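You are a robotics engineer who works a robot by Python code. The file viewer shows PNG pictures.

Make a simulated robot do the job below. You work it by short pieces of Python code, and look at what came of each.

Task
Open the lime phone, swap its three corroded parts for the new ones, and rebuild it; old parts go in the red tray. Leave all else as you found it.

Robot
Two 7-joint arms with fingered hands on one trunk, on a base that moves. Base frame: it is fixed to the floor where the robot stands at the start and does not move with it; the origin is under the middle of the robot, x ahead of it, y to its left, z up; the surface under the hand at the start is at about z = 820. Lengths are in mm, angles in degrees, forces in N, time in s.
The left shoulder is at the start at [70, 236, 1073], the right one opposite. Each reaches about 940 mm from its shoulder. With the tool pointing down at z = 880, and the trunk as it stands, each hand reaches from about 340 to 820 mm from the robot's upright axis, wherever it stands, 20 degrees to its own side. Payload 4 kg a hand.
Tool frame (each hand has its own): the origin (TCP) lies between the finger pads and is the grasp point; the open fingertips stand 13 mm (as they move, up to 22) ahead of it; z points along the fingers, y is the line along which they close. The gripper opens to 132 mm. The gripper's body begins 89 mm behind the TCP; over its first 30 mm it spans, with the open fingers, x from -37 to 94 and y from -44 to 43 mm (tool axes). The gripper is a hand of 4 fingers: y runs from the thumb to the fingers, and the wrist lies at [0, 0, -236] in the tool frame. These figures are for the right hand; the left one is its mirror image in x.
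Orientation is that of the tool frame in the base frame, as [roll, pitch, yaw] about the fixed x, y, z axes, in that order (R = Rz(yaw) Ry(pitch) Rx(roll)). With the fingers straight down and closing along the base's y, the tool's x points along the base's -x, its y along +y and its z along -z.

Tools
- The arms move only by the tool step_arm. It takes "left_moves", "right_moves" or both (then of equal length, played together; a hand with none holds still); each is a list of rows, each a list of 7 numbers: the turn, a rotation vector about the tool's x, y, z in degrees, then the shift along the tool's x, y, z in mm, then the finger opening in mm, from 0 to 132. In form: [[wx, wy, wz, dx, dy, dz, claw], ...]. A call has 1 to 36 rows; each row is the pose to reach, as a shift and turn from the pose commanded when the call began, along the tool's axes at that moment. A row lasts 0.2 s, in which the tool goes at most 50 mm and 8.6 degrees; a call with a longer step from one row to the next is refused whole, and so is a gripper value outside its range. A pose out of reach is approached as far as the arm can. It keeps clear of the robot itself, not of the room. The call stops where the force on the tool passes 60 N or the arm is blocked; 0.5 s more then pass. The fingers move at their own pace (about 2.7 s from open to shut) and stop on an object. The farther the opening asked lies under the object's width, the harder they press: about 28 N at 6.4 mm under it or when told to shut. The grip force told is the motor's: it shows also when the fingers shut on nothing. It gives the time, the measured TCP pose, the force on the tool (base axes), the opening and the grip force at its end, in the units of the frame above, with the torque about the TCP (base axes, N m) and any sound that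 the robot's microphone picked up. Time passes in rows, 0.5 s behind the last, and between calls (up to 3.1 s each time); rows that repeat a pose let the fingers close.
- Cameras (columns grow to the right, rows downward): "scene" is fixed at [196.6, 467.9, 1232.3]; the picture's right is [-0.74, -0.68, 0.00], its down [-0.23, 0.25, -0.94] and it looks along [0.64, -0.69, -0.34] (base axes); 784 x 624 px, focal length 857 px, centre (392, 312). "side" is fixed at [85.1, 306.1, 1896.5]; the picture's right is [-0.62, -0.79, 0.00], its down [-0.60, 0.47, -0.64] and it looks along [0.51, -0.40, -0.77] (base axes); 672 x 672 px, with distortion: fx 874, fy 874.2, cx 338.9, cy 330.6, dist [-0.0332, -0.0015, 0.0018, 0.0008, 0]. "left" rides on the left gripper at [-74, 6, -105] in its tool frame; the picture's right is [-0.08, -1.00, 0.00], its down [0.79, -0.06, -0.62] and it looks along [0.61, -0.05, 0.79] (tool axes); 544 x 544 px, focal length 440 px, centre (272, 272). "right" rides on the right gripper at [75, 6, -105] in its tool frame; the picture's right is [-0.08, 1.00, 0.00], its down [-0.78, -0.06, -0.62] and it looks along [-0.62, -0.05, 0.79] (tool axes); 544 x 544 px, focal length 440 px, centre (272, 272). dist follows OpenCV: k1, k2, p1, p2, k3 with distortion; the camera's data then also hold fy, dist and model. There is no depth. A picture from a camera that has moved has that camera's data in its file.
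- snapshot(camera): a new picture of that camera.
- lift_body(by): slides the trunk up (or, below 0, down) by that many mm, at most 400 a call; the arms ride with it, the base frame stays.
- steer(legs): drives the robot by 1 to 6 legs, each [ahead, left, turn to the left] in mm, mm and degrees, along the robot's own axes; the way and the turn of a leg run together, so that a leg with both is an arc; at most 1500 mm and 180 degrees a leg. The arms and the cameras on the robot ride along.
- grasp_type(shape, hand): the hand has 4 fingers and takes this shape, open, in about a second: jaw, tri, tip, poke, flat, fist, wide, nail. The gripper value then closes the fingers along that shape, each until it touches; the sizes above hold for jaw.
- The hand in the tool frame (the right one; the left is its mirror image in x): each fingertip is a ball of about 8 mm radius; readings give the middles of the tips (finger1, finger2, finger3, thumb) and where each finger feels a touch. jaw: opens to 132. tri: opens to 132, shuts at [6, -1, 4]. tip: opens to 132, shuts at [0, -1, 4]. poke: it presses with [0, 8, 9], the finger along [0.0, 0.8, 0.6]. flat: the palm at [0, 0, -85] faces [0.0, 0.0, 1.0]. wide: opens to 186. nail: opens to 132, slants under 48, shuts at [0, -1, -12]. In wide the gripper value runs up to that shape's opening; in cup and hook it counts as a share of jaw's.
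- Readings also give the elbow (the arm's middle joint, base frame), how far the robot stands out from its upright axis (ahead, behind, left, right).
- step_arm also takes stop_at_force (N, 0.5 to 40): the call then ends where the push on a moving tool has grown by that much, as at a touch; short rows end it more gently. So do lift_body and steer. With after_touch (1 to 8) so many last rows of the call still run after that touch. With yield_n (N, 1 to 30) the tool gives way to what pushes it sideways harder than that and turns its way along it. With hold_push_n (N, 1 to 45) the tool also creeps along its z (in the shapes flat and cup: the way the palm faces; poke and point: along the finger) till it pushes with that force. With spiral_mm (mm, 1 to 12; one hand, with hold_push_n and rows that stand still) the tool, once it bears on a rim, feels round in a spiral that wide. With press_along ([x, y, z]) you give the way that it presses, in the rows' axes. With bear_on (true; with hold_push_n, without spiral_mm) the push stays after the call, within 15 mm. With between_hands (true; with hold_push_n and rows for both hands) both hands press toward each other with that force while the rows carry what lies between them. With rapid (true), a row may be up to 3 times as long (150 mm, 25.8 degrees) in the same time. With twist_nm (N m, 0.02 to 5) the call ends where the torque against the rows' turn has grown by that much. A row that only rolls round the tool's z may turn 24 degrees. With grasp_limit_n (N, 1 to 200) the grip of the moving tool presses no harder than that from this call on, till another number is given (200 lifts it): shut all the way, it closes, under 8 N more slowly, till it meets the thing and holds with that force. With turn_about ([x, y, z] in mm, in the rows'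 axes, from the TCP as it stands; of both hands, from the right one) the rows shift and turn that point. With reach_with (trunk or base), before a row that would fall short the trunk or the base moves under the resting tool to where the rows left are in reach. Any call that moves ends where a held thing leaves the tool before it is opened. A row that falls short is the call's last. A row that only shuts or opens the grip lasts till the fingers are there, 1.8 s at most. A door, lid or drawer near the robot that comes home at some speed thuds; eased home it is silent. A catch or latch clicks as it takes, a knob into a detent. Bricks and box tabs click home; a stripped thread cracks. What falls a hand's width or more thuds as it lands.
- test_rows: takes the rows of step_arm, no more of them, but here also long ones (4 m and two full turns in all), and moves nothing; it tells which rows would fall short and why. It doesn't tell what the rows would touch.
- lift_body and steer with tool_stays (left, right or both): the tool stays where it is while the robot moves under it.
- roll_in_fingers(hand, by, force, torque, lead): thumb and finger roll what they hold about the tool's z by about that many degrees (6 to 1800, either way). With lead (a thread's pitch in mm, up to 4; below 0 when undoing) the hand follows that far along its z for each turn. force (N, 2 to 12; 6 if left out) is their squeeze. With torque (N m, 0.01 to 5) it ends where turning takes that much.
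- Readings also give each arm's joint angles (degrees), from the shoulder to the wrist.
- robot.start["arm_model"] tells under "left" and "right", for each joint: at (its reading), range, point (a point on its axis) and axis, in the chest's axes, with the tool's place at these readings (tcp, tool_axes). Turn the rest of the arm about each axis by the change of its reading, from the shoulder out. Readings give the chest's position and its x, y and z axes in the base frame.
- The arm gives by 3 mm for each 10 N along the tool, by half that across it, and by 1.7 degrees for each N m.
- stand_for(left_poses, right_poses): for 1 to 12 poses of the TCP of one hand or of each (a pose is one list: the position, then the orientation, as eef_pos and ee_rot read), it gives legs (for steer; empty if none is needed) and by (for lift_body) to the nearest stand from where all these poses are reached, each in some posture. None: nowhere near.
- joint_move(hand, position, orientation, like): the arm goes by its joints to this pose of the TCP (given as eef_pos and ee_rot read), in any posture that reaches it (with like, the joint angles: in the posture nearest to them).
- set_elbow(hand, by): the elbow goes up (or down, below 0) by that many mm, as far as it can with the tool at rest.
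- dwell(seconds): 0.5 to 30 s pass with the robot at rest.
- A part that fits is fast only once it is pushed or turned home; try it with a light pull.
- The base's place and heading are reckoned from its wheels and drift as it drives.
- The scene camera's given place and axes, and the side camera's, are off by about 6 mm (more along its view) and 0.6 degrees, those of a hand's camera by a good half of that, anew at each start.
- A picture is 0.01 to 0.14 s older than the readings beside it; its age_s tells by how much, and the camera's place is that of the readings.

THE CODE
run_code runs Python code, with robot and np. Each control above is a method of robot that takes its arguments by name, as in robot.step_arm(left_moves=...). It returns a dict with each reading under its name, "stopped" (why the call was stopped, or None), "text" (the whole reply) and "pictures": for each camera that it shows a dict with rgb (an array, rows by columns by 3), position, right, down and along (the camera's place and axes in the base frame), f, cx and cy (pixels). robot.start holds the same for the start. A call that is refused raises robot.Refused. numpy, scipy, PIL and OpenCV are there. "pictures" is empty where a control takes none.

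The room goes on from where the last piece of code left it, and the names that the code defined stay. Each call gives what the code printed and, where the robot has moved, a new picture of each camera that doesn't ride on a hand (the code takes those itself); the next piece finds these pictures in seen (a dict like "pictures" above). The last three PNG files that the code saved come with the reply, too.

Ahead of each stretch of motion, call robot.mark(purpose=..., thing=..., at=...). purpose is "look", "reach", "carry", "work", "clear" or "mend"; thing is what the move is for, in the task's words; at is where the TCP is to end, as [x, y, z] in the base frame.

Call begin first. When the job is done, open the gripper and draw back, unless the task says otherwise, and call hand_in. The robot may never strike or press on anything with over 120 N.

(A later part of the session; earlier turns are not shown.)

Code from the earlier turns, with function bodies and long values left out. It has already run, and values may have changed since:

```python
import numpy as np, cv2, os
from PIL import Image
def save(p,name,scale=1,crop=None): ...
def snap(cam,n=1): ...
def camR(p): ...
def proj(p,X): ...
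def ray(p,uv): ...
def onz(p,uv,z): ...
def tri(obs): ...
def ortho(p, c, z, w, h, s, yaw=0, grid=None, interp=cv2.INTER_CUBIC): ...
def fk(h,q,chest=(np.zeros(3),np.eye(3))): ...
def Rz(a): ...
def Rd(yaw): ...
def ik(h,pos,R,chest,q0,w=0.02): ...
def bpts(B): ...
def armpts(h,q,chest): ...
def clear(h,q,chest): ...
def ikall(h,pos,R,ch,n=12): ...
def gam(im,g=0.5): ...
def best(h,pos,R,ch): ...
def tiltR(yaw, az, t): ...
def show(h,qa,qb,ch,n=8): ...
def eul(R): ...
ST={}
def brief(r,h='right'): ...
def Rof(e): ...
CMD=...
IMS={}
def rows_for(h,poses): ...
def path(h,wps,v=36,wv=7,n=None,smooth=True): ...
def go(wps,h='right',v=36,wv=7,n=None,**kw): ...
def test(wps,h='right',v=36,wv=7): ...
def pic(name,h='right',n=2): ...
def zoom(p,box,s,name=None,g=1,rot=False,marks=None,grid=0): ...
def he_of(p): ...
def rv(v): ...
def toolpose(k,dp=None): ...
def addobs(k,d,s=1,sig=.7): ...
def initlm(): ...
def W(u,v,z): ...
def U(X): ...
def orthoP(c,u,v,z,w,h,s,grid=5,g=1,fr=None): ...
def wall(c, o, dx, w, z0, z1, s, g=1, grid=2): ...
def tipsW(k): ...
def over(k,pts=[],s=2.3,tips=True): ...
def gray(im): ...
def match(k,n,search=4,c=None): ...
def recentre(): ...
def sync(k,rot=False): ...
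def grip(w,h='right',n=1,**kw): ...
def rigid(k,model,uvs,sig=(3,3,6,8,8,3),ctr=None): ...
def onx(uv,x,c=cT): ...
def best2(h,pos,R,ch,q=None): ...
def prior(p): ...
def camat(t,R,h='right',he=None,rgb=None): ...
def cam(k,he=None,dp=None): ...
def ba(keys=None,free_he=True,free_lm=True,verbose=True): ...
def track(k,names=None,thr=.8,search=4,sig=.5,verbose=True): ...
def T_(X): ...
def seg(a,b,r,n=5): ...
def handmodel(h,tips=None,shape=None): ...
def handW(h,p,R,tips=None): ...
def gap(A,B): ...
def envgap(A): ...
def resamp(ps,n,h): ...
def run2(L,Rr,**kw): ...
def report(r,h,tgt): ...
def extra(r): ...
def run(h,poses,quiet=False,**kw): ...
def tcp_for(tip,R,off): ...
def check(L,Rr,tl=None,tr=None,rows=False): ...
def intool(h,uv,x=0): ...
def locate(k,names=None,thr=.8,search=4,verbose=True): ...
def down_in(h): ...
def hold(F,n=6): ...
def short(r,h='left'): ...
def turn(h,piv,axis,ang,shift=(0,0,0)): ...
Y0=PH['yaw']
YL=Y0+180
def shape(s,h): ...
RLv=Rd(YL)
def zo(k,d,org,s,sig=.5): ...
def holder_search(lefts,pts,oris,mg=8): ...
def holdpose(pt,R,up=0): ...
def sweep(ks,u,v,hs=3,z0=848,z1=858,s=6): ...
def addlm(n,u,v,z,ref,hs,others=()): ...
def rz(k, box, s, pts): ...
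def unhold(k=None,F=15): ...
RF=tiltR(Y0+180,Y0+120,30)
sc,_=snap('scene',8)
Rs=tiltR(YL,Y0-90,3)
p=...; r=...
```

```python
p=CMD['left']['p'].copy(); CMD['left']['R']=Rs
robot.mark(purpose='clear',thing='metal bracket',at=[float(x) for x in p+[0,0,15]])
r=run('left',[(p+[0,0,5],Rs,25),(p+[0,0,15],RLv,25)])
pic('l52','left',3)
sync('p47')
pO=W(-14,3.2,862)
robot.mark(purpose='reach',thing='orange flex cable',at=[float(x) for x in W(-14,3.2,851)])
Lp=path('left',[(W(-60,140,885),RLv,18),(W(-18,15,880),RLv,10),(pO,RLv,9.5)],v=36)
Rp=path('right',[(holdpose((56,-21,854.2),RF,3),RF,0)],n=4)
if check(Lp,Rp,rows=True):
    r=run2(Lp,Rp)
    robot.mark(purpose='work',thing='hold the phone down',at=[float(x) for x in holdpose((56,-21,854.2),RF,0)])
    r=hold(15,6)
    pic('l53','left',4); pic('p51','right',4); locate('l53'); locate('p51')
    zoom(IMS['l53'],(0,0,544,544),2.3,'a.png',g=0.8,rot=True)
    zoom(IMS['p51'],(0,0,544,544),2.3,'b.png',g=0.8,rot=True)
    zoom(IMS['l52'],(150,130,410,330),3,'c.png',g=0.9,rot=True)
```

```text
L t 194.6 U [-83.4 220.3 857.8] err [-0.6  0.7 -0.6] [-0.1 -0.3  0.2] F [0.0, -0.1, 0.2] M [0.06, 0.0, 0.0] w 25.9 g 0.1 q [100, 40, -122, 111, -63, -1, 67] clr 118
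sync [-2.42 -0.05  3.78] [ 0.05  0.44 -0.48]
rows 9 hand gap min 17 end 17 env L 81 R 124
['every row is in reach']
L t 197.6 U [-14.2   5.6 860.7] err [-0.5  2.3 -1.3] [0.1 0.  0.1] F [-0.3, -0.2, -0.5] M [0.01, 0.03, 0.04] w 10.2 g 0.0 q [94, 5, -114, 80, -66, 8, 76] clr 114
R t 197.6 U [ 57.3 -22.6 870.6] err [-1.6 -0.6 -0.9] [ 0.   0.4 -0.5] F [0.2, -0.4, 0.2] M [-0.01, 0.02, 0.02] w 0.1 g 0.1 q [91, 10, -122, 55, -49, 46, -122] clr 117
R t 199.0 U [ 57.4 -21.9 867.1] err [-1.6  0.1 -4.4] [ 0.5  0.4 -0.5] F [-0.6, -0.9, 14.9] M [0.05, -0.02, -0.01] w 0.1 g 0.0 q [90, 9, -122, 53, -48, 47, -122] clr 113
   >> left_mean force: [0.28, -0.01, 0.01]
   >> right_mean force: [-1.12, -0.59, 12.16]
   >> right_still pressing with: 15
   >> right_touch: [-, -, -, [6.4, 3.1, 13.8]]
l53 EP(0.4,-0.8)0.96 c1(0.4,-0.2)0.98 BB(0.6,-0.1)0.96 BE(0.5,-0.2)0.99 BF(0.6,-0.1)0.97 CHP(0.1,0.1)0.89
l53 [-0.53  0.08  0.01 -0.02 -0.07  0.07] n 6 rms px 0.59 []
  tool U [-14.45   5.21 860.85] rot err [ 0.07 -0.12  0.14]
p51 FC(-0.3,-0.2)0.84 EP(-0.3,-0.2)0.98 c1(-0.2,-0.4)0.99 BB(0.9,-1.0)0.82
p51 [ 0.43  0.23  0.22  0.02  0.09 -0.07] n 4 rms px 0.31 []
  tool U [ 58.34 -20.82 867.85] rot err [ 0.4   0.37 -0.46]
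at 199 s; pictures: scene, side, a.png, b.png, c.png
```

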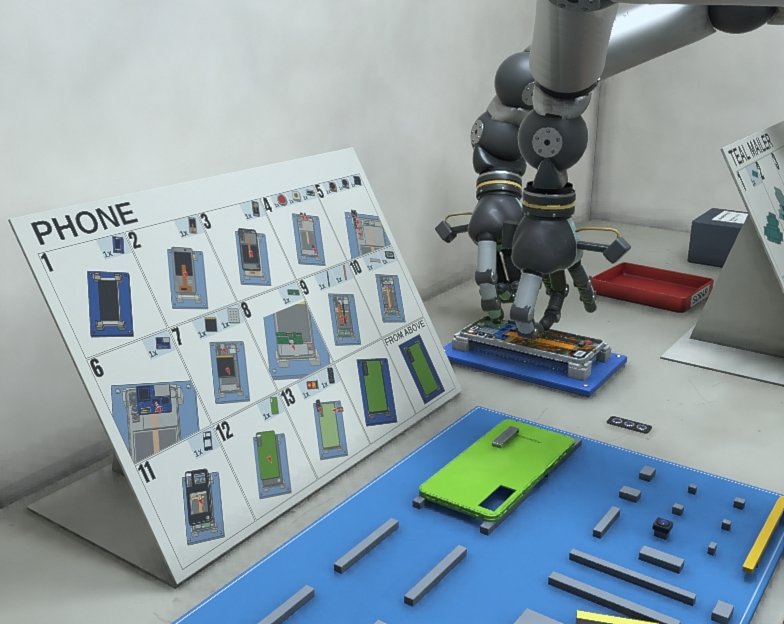

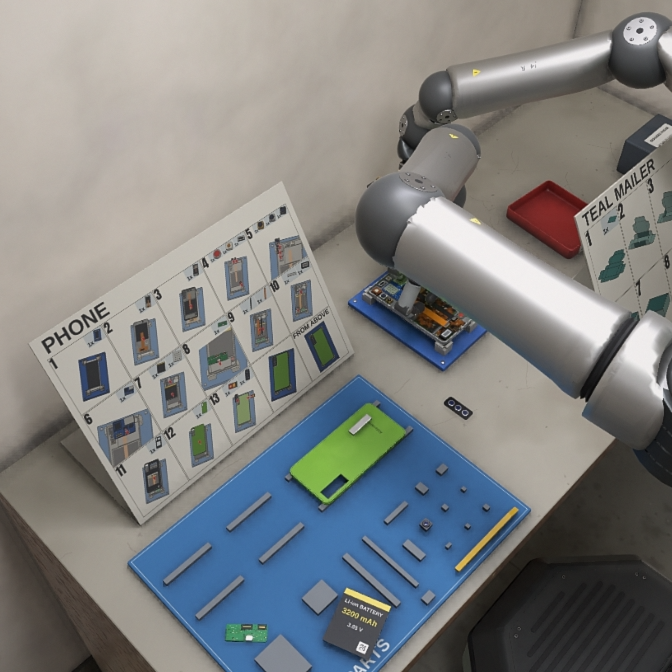

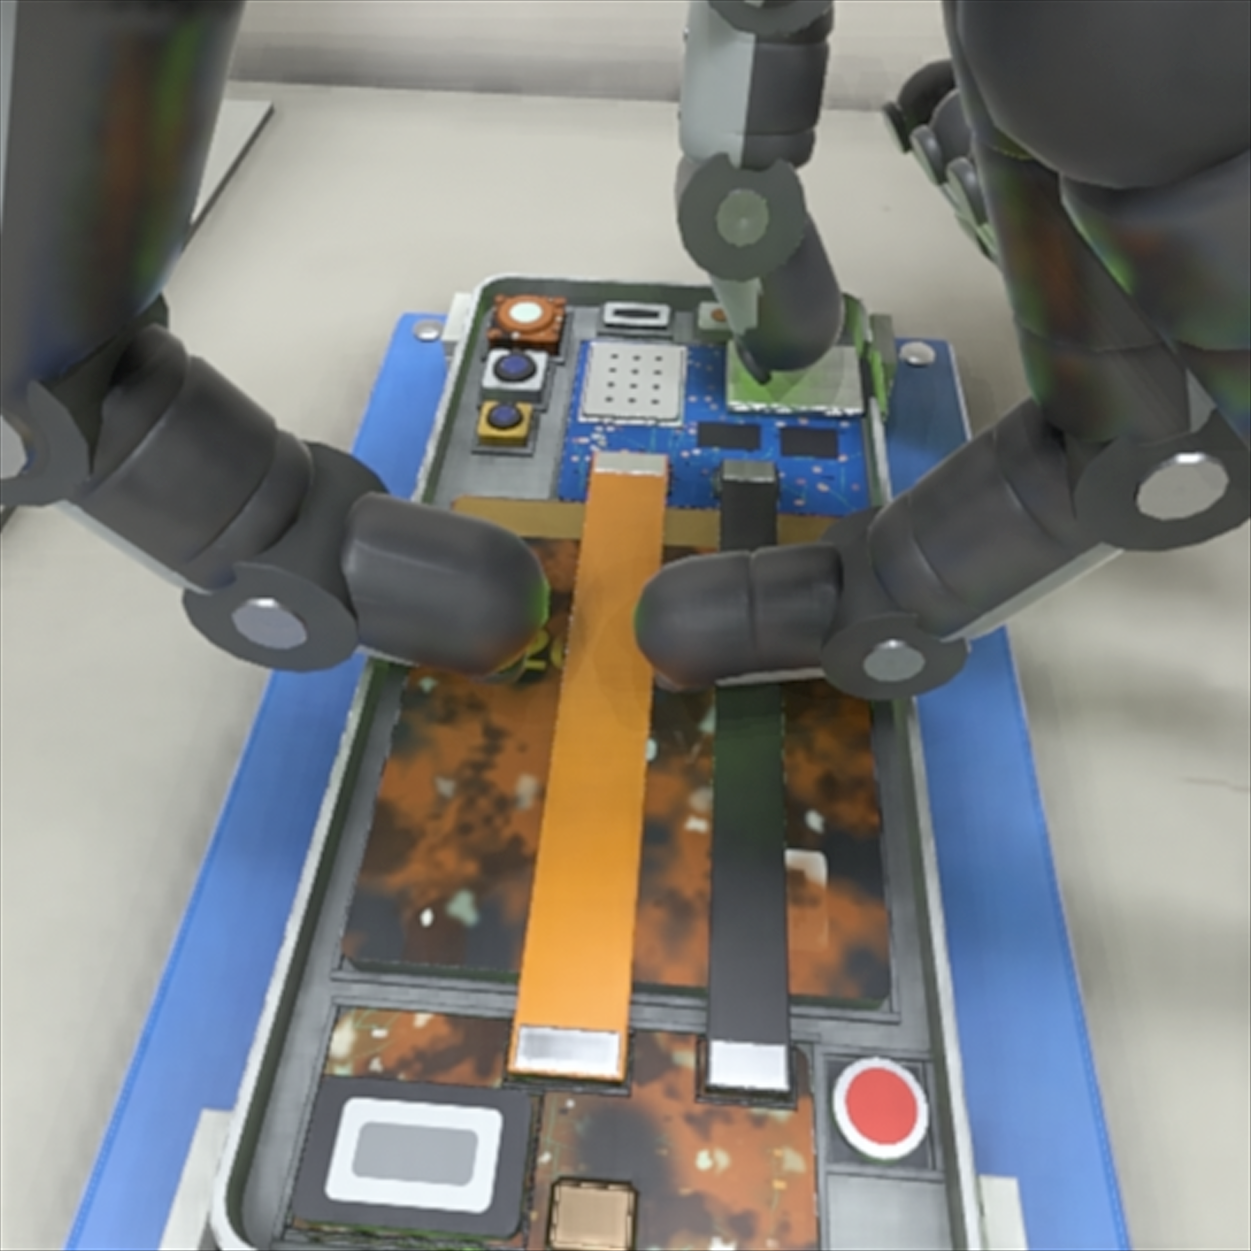

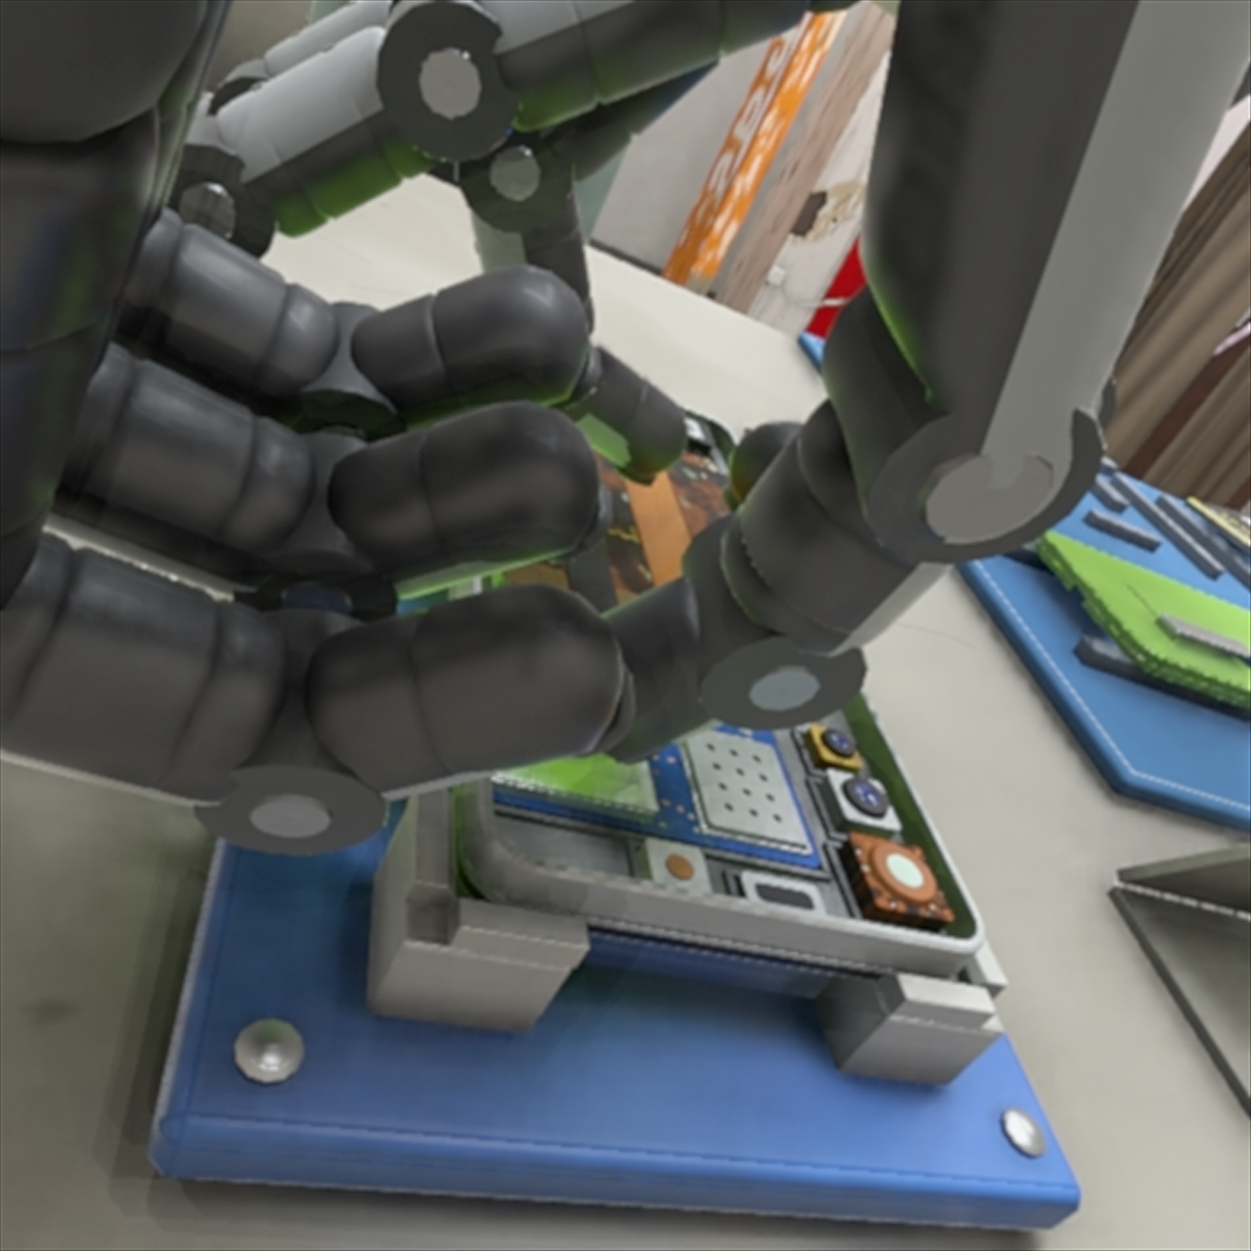

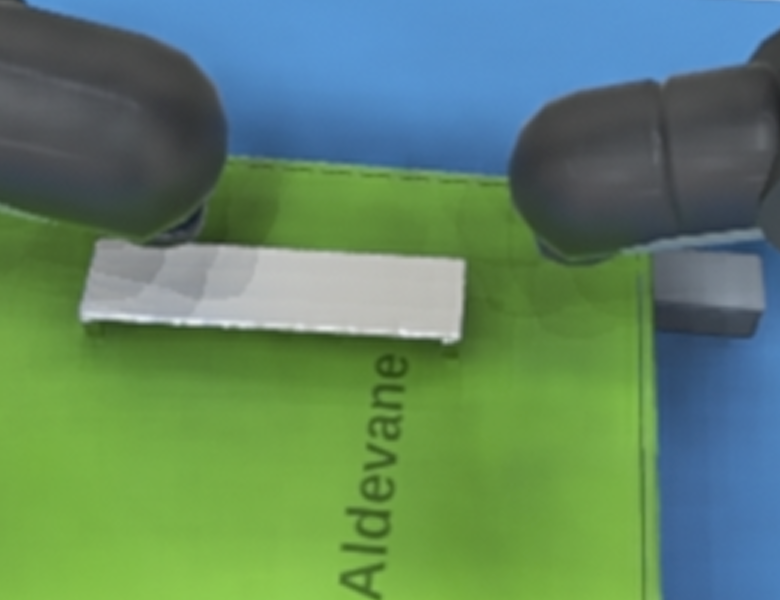

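```python
sync('l53')
Image.fromarray(np.hstack([orthoP(cam('l53'),-66,0,z,80,36,9,grid=5,g=.8) for z in (851.4,855.0)])).save('c.png')
p=W(-14,3.0,853.5)
r=run('left',path('left',[(p,RLv,9.5)],n=2),quiet=True)
r=run('left',[(p,RLv,9.5)]*5,hold_push_n=3); short(r)
pic('l54','left',4); pic('p52','right',4); locate('l54')
zoom(IMS['l54'],(190,200,370,310),8,'a.png',g=0.7,rot=True)
zoom(IMS['p52'],(200,280,310,380),10,'b.png',g=0.6,rot=True)
```

```text
sync [-0.75  1.92 -1.15] [ 0.07 -0.12  0.14]
L t 201.3 U [-12.3   1.8 851.4] err [ 1.8 -1.  -2.1] [ 0.  -0.1  0.1] F [1.5, 0.0, 2.4] M [-0.02, 0.04, 0.02] w 10.3 g 0.1 q [93, 4, -115, 79, -65, 7, 75] clr 114
   >> left_mean force: [0.22, -0.75, 1.85]
   >> left_touch: [-, [0.3, 12.5, -3.8], -, -]
   >> right_mean force: [-1.26, -1.15, 13.92]
   >> right_still pressing with: 15
   >> right_touch: [-, -, -, [5.8, 2.3, 14.8]]
U [-12.3   1.8 851.4] F [1.5, 0.0, 2.4] w 10.3 g 0.1 oF 14.6 ['left_mean force: [0.22, -0.75, 1.85]', 'left_touch: [-, [0.3, 12.5, -3.8], -, -]']
l54 EP(0.4,0.4)0.96 c1(0.5,0.2)0.99 BB(0.6,0.4)0.95 BE(0.5,0.2)0.99 BF(0.5,0.3)0.87 CHP(-0.1,0.4)0.89
l54 [-0.45 -0.39  0.01 -0.04 -0.07  0.01] n 6 rms px 0.47 []
  tool U [-13.32   2.   851.56] rot err [ 0.04 -0.13  0.07]
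at 201 s; pictures: scene, side, c.png, a.png, b.png
```

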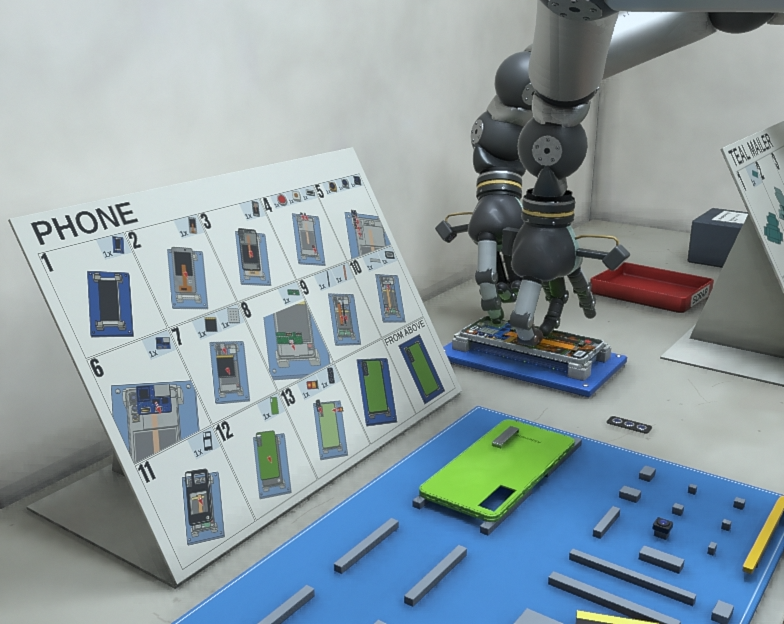

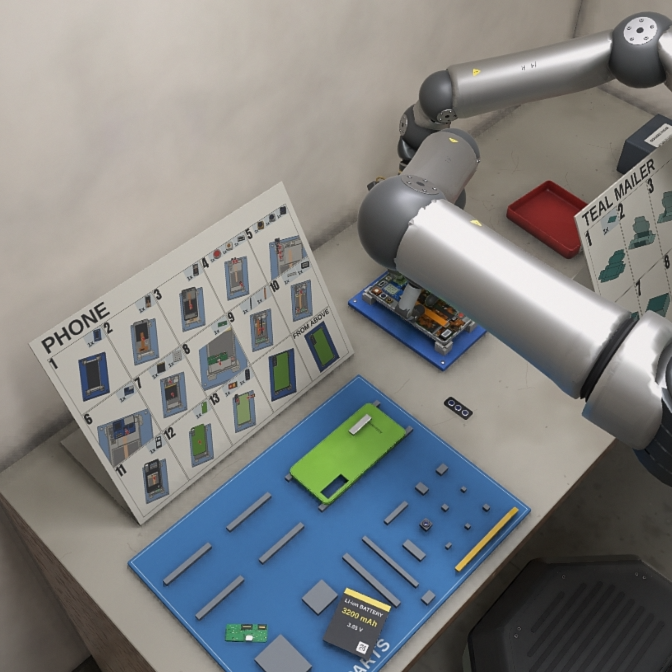

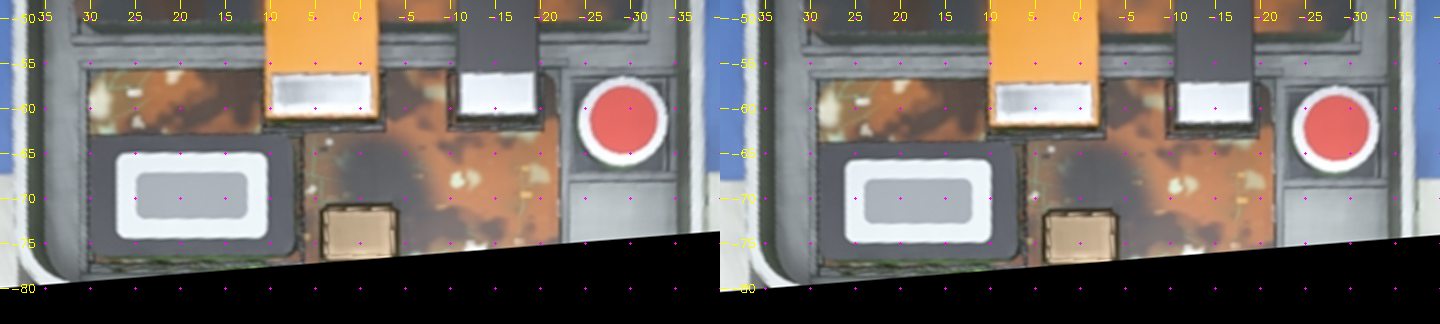

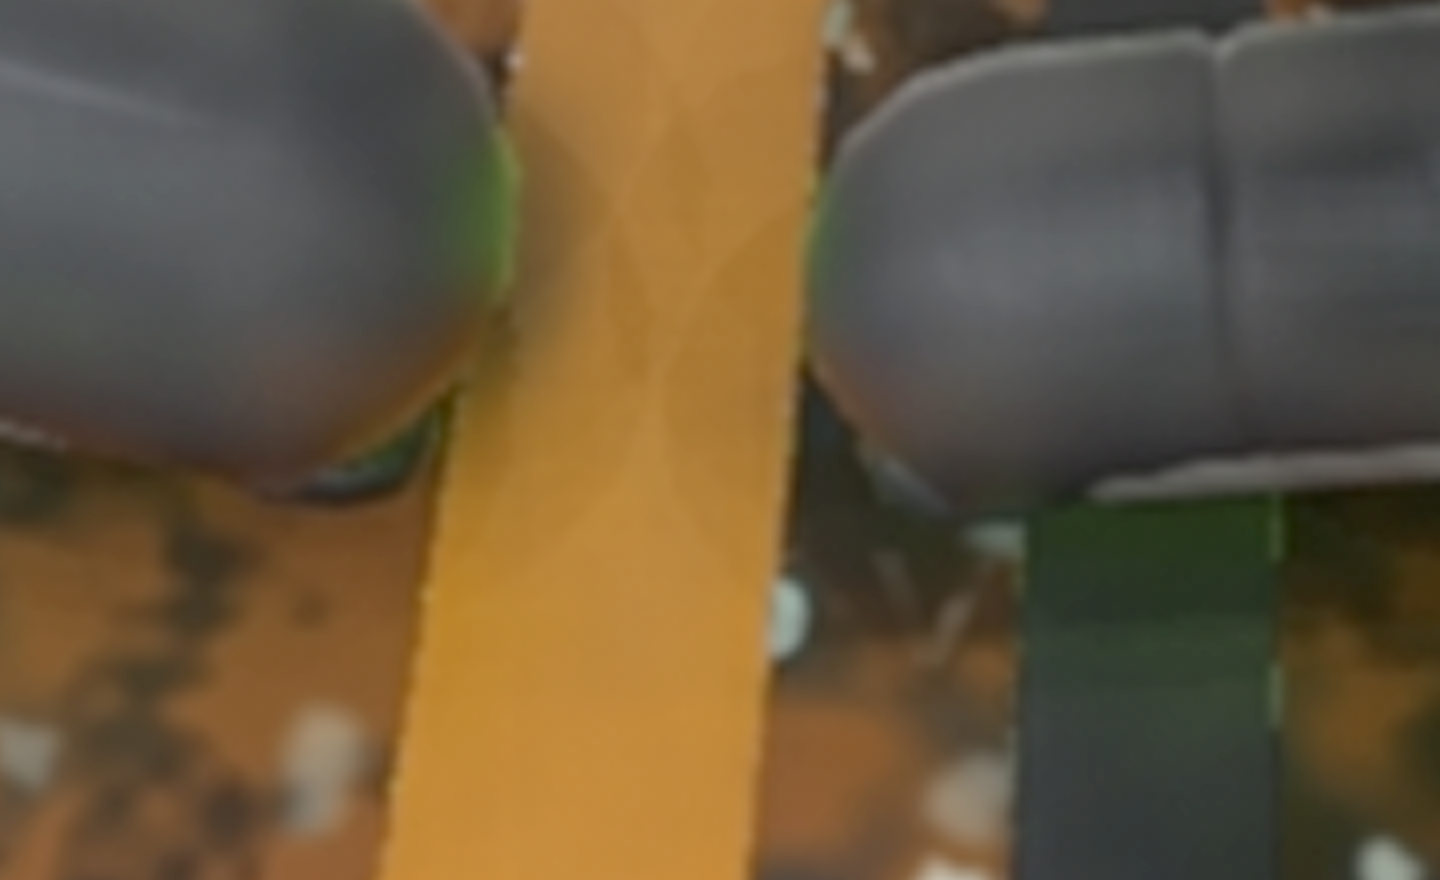

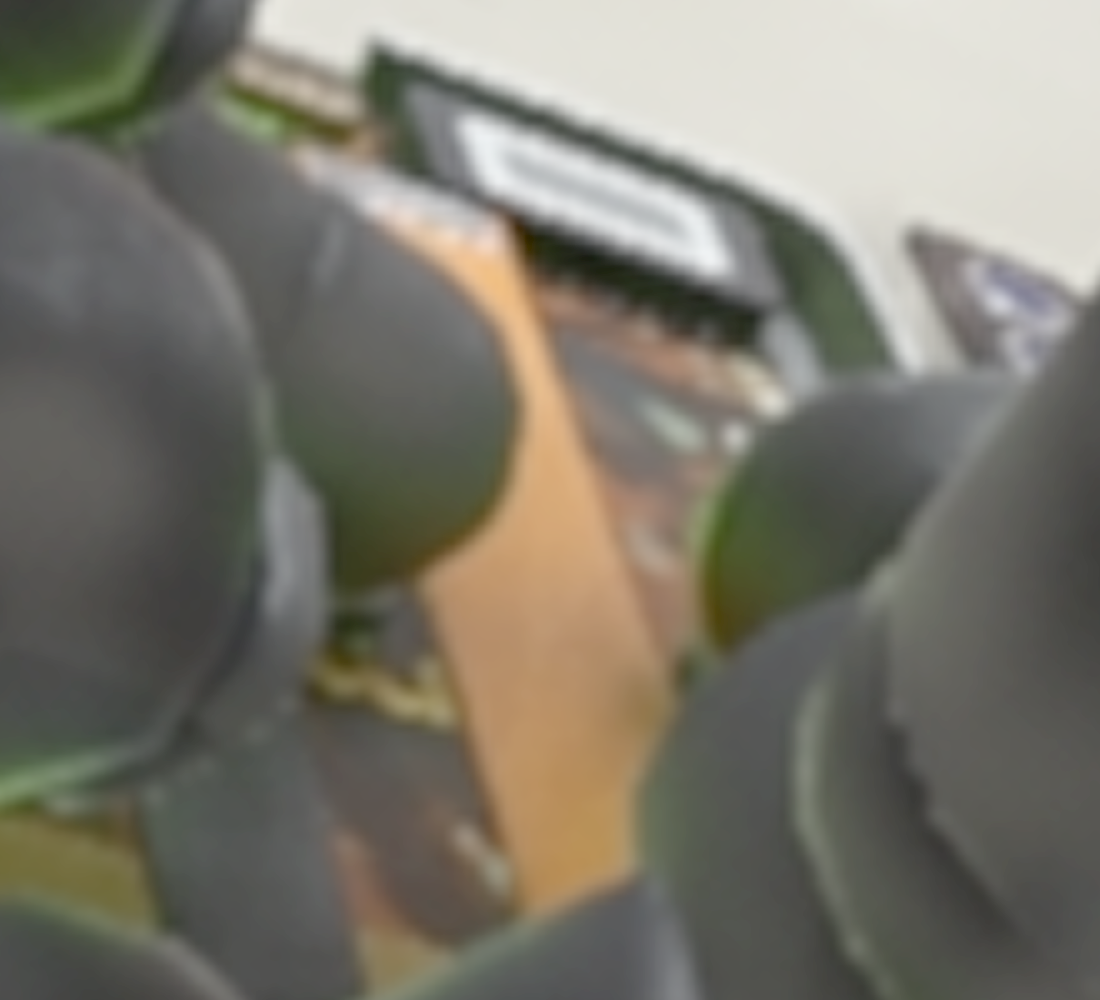

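```python
sync('l54')
p=W(-13.6,3.2,852.0)
r=run('left',[(p,Rs,9.5)]*5,hold_push_n=3); short(r); print(r['left_fingertips'])
pic('l55','left',4); pic('p53','right',4); locate('l55')
zoom(IMS['l55'],(190,200,370,310),8,'a.png',g=0.7,rot=True)
zoom(IMS['p53'],(200,280,310,380),10,'b.png',g=0.6,rot=True)
```

```text
sync [-1.01  0.07  0.16] [ 0.04 -0.13  0.07]
L t 202.8 U [-13.4   4.8 850.2] err [-0.   1.6 -1.8] [0.3 0.  0.2] F [-0.3, -0.2, 4.2] M [0.07, 0.02, 0.01] w 9.0 g 0.1 q [93, 7, -114, 81, -63, 7, 74] clr 109
   >> left_mean force: [-0.43, -0.03, 3.26]
   >> left_touch: [-, -, -, [-0.1, -13.6, -2.8]]
   >> right_mean force: [-1.13, -1.35, 15.75]
   >> right_still pressing with: 15
   >> right_touch: [-, -, -, [6.0, 3.2, 15.6]]
U [-13.4   4.8 850.2] F [-0.3, -0.2, 4.2] w 9.0 g 0.1 oF 16.6 ['left_mean force: [-0.43, -0.03, 3.26]', 'left_touch: [-, -, -, [-0.1, -13.6, -2.8]]']
[[-23.5, 101.4, -12.8], [0.0, 13.2, -10.3], [22.5, 101.4, -12.7], [0.2, -14.4, -13.2]]
l55 EP(0.0,-0.4)0.94 c1(0.1,0.2)0.99 BB(0.6,0.4)0.97 BE(0.4,0.5)0.99 BF(0.4,0.4)0.80 CHP(-0.3,0.6)0.89
l55 [-0.54 -0.48  0.34 -0.02 -0.06  0.11] n 6 rms px 0.77 [('EP', 1.5)]
  tool U [-14.01   4.47 851.59] rot err [ 0.17 -0.03  0.24]
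at 203 s; pictures: scene, side, a.png, b.png
```

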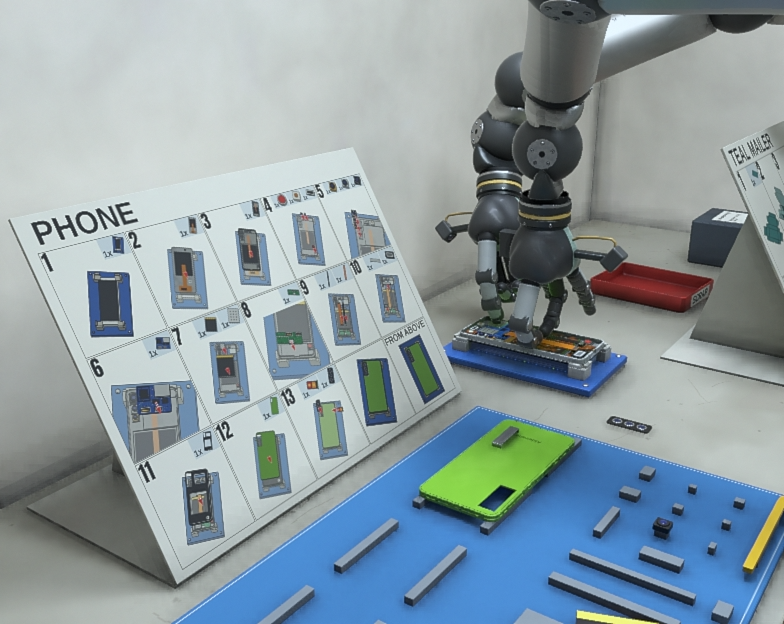

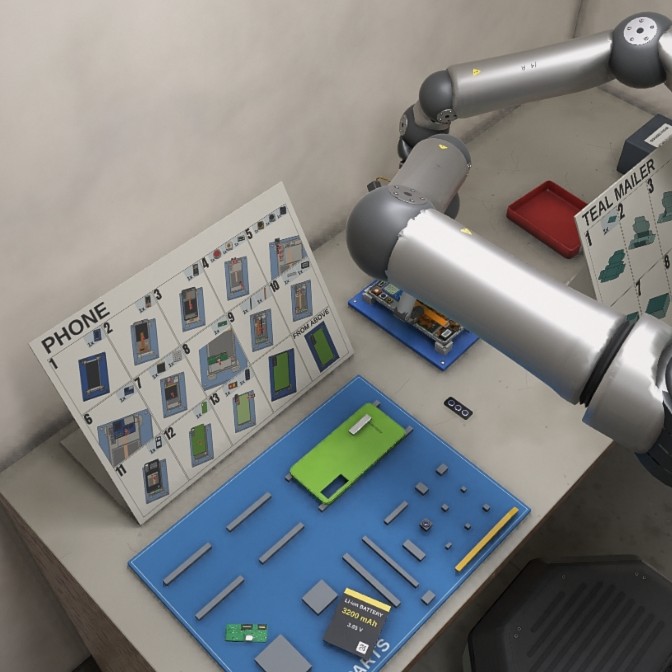

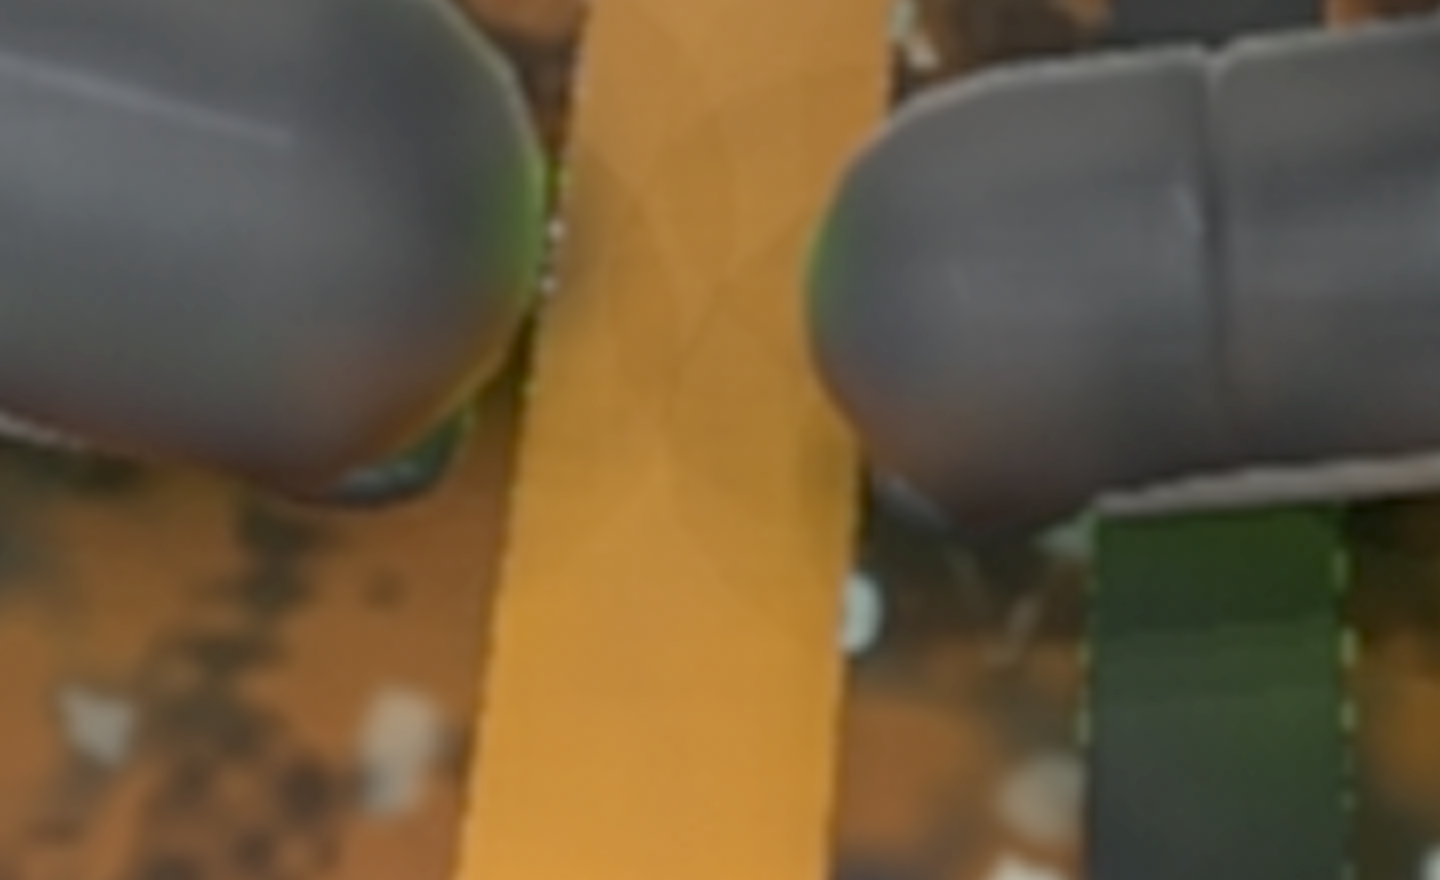

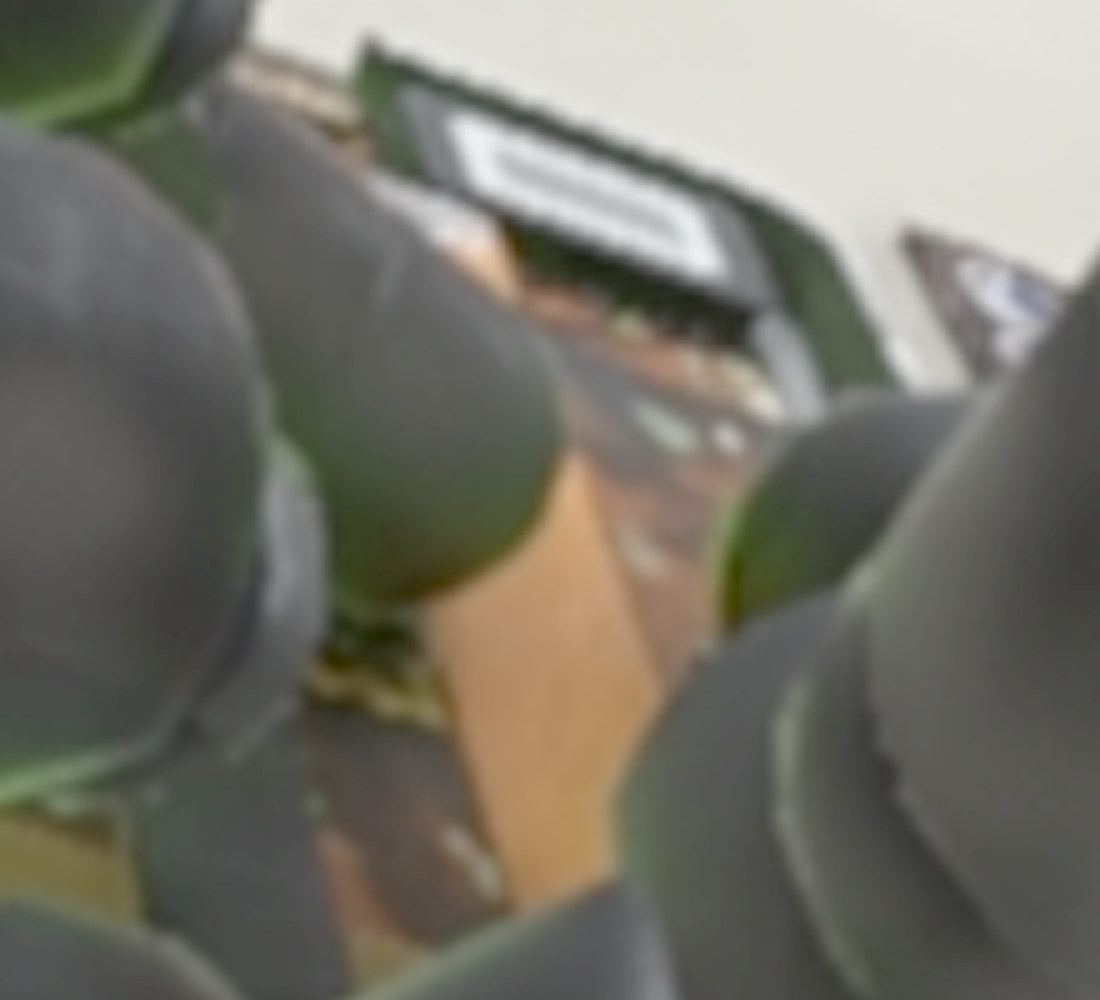

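```python
sync('l55')
p=W(-14.0,4.0,852.0)
r=run('left',[(p,RLv,9.0)]*4,hold_push_n=4); short(r); print(r['left_fingertips'])
pic('l56','left',4); pic('p54','right',4); locate('l56')
zoom(IMS['l56'],(190,200,370,310),8,'a.png',g=0.7,rot=True)
zoom(IMS['p54'],(200,280,310,380),10,'b.png',g=0.6,rot=True)
```

```text
sync [-0.57 -0.39  1.39] [ 0.17 -0.03  0.24]
L t 203.8 U [-14.1   3.7 850.6] err [-0.  -0.3 -1.4] [ 0.2 -0.3  0.2] F [-1.3, -0.2, 3.4] M [0.03, 0.0, 0.01] w 10.6 g 0.0 q [93, 4, -115, 79, -66, 7, 75] clr 115
   >> left_mean force: [-0.36, -0.15, 3.4]
   >> left_touch: [-, [0.3, 14.0, -3.9], -, [-1.0, -12.9, -3.0]]
   >> right_mean force: [-0.84, -0.98, 14.93]
   >> right_still pressing with: 15
   >> right_touch: [-, -, -, [6.1, 2.7, 15.5]]
U [-14.1   3.7 850.6] F [-1.3, -0.2, 3.4] w 10.6 g 0.0 oF 13.2 ['left_mean force: [-0.36, -0.15, 3.4]', 'left_touch: [-, [0.3, 14.0, -3.9], -, [-1.0, -12.9, -3.0]]']
[[-23.5, 101.4, -12.8], [-0.5, 12.9, -11.0], [22.5, 101.4, -12.7], [0.2, -15.2, -12.1]]
l56 EP(-0.5,1.0)0.95 c1(-0.4,0.2)0.99 BB(0.0,0.4)0.96 BE(-0.2,0.5)1.00 BF(-0.2,0.4)0.81 CHP(-0.9,0.5)0.88
l56 [ 0.04 -0.48  0.34 -0.04 -0.05 -0.01] n 6 rms px 0.72 [('EP', 1.4)]
  tool U [-14.07   3.1  851.49] rot err [ 0.14 -0.19  0.14]
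at 204 s; pictures: scene, side, a.png, b.png
```

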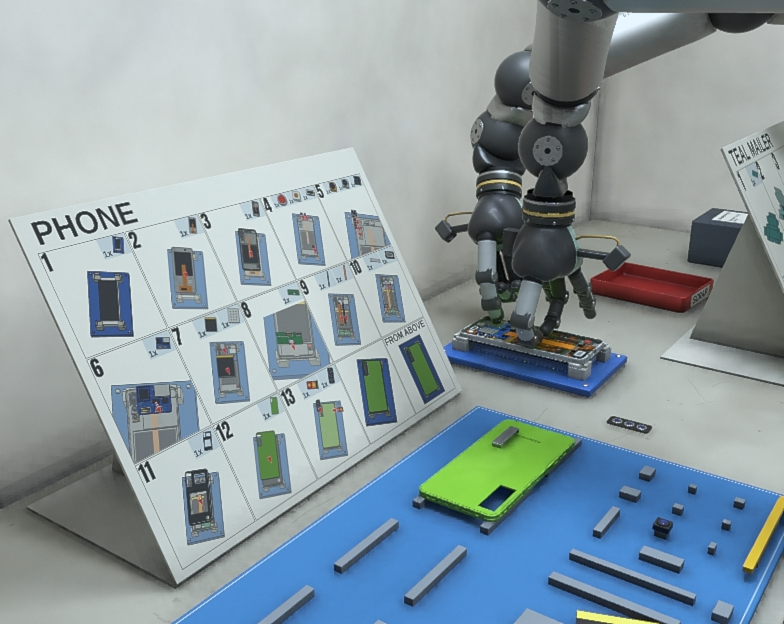

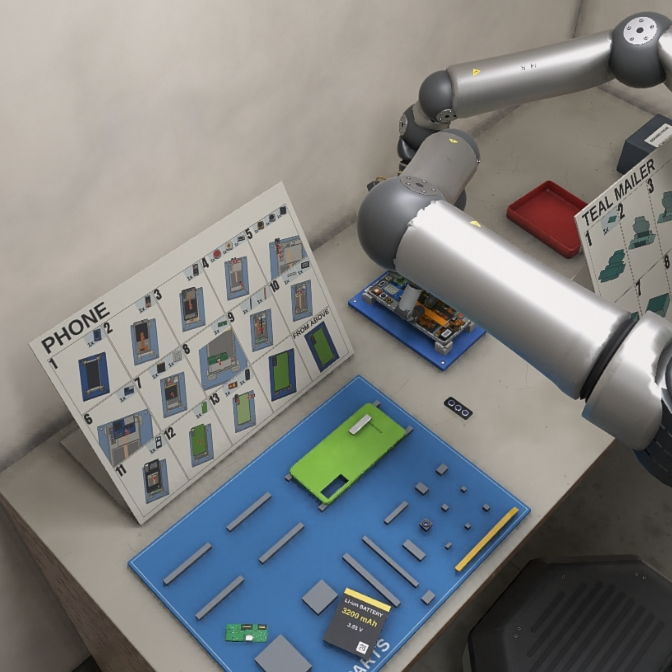

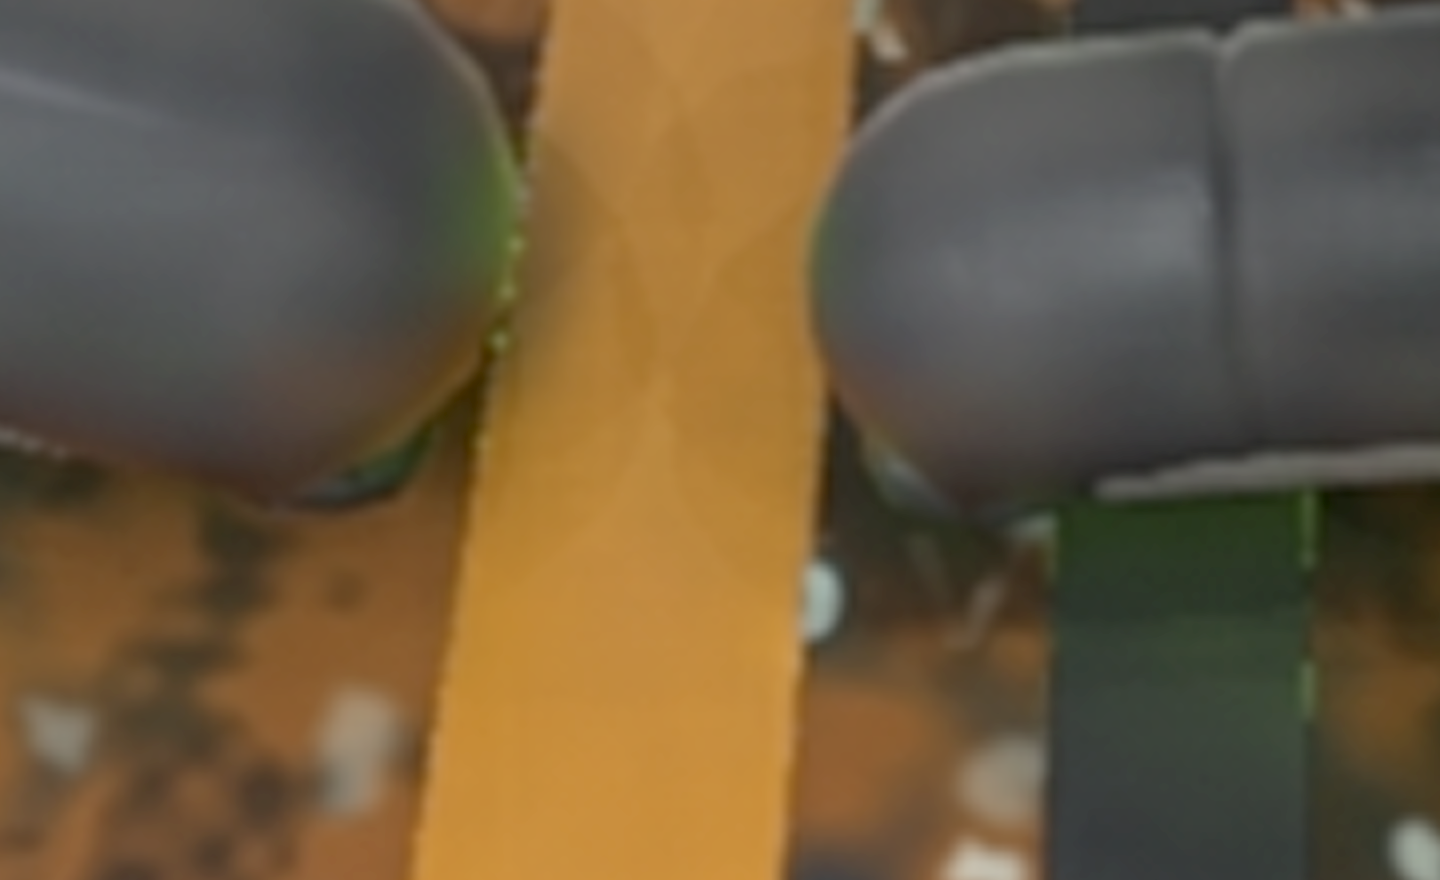

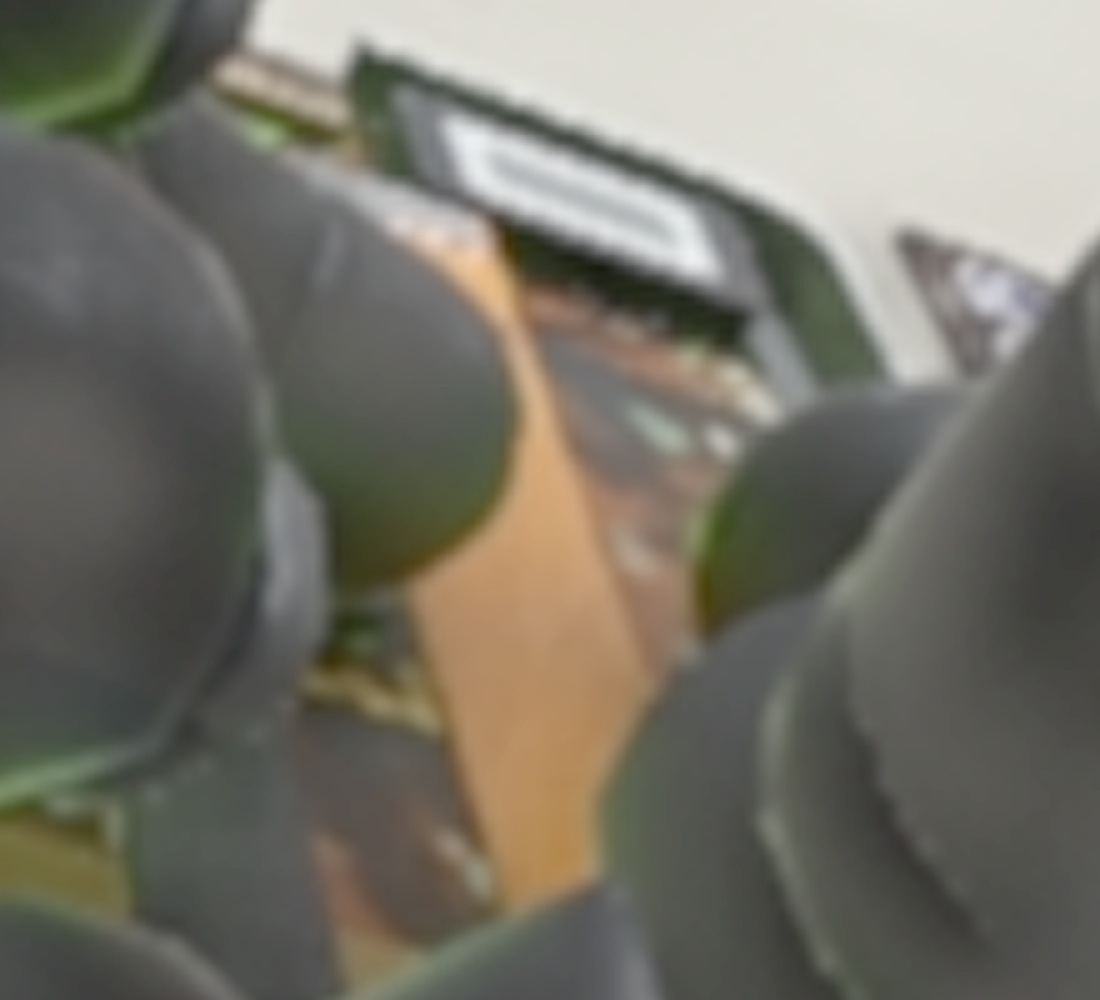

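```python
sync('l56'); p=CMD['left']['p'].copy()
robot.mark(purpose='work',thing='pry the orange flex cable off',at=[float(x) for x in p+[0,0,5]])
r=run('left',[(p,RLv,0)]*4,hold_push_n=3,grasp_limit_n=6); short(r); print(r['left_fingertips'])
pic('l57','left',4); pic('p55','right',4); locate('l57')
zoom(IMS['l57'],(190,200,370,310),8,'a.png',g=0.7,rot=True)
zoom(IMS['p55'],(200,280,310,380),10,'b.png',g=0.6,rot=True)
zoom(IMS['l57'],(130,0,430,380),3,'c.png',g=0.8,rot=True)
```

```text
sync [ 0.07 -0.56  0.89] [ 0.14 -0.19  0.14]
L t 205.5 U [-13.9   3.5 850.7] err [ 0.1  0.5 -0.8] [ 0.2 -0.4  0.2] F [0.1, 0.2, 2.7] M [0.02, 0.0, -0.02] w 5.7 g 5.8 q [93, 4, -115, 79, -66, 7, 75] clr 114
   >> left_mean force: [0.51, 0.08, 2.59]
   >> left_touch: [-, [-0.8, 7.4, -3.5], -, [-1.1, -8.4, -3.4]]
   >> right_mean force: [-1.41, -1.06, 14.36]
   >> right_still pressing with: 15
   >> right_touch: [-, -, -, [5.6, 2.2, 14.8]]
U [-13.9   3.5 850.7] F [0.1, 0.2, 2.7] w 5.7 g 5.8 oF 13.8 ['left_mean force: [0.51, 0.08, 2.59]', 'left_touch: [-, [-0.8, 7.4, -3.5], -, [-1.1, -8.4, -3.4]]']
[[-23.3, 84.4, 1.1], [-0.3, 11.7, -10.9], [23.4, 86.8, -0.4], [0.2, -13.6, -12.2]]
l57 EP(-0.5,-0.6)0.94 c1(-0.4,0.3)0.99 BB(-0.0,0.4)0.96 BE(-0.1,0.4)0.99 BF(-0.2,0.4)0.84 CHP(-0.8,0.7)0.91
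l57 [ 0.07 -0.41  0.27 -0.01 -0.06  0.08] n 6 rms px 0.92 [('EP', 1.9)]
  tool U [-13.85   3.02 851.51] rot err [ 0.12 -0.27  0.22]
at 206 s; pictures: scene, side, a.png, b.png, c.png
```

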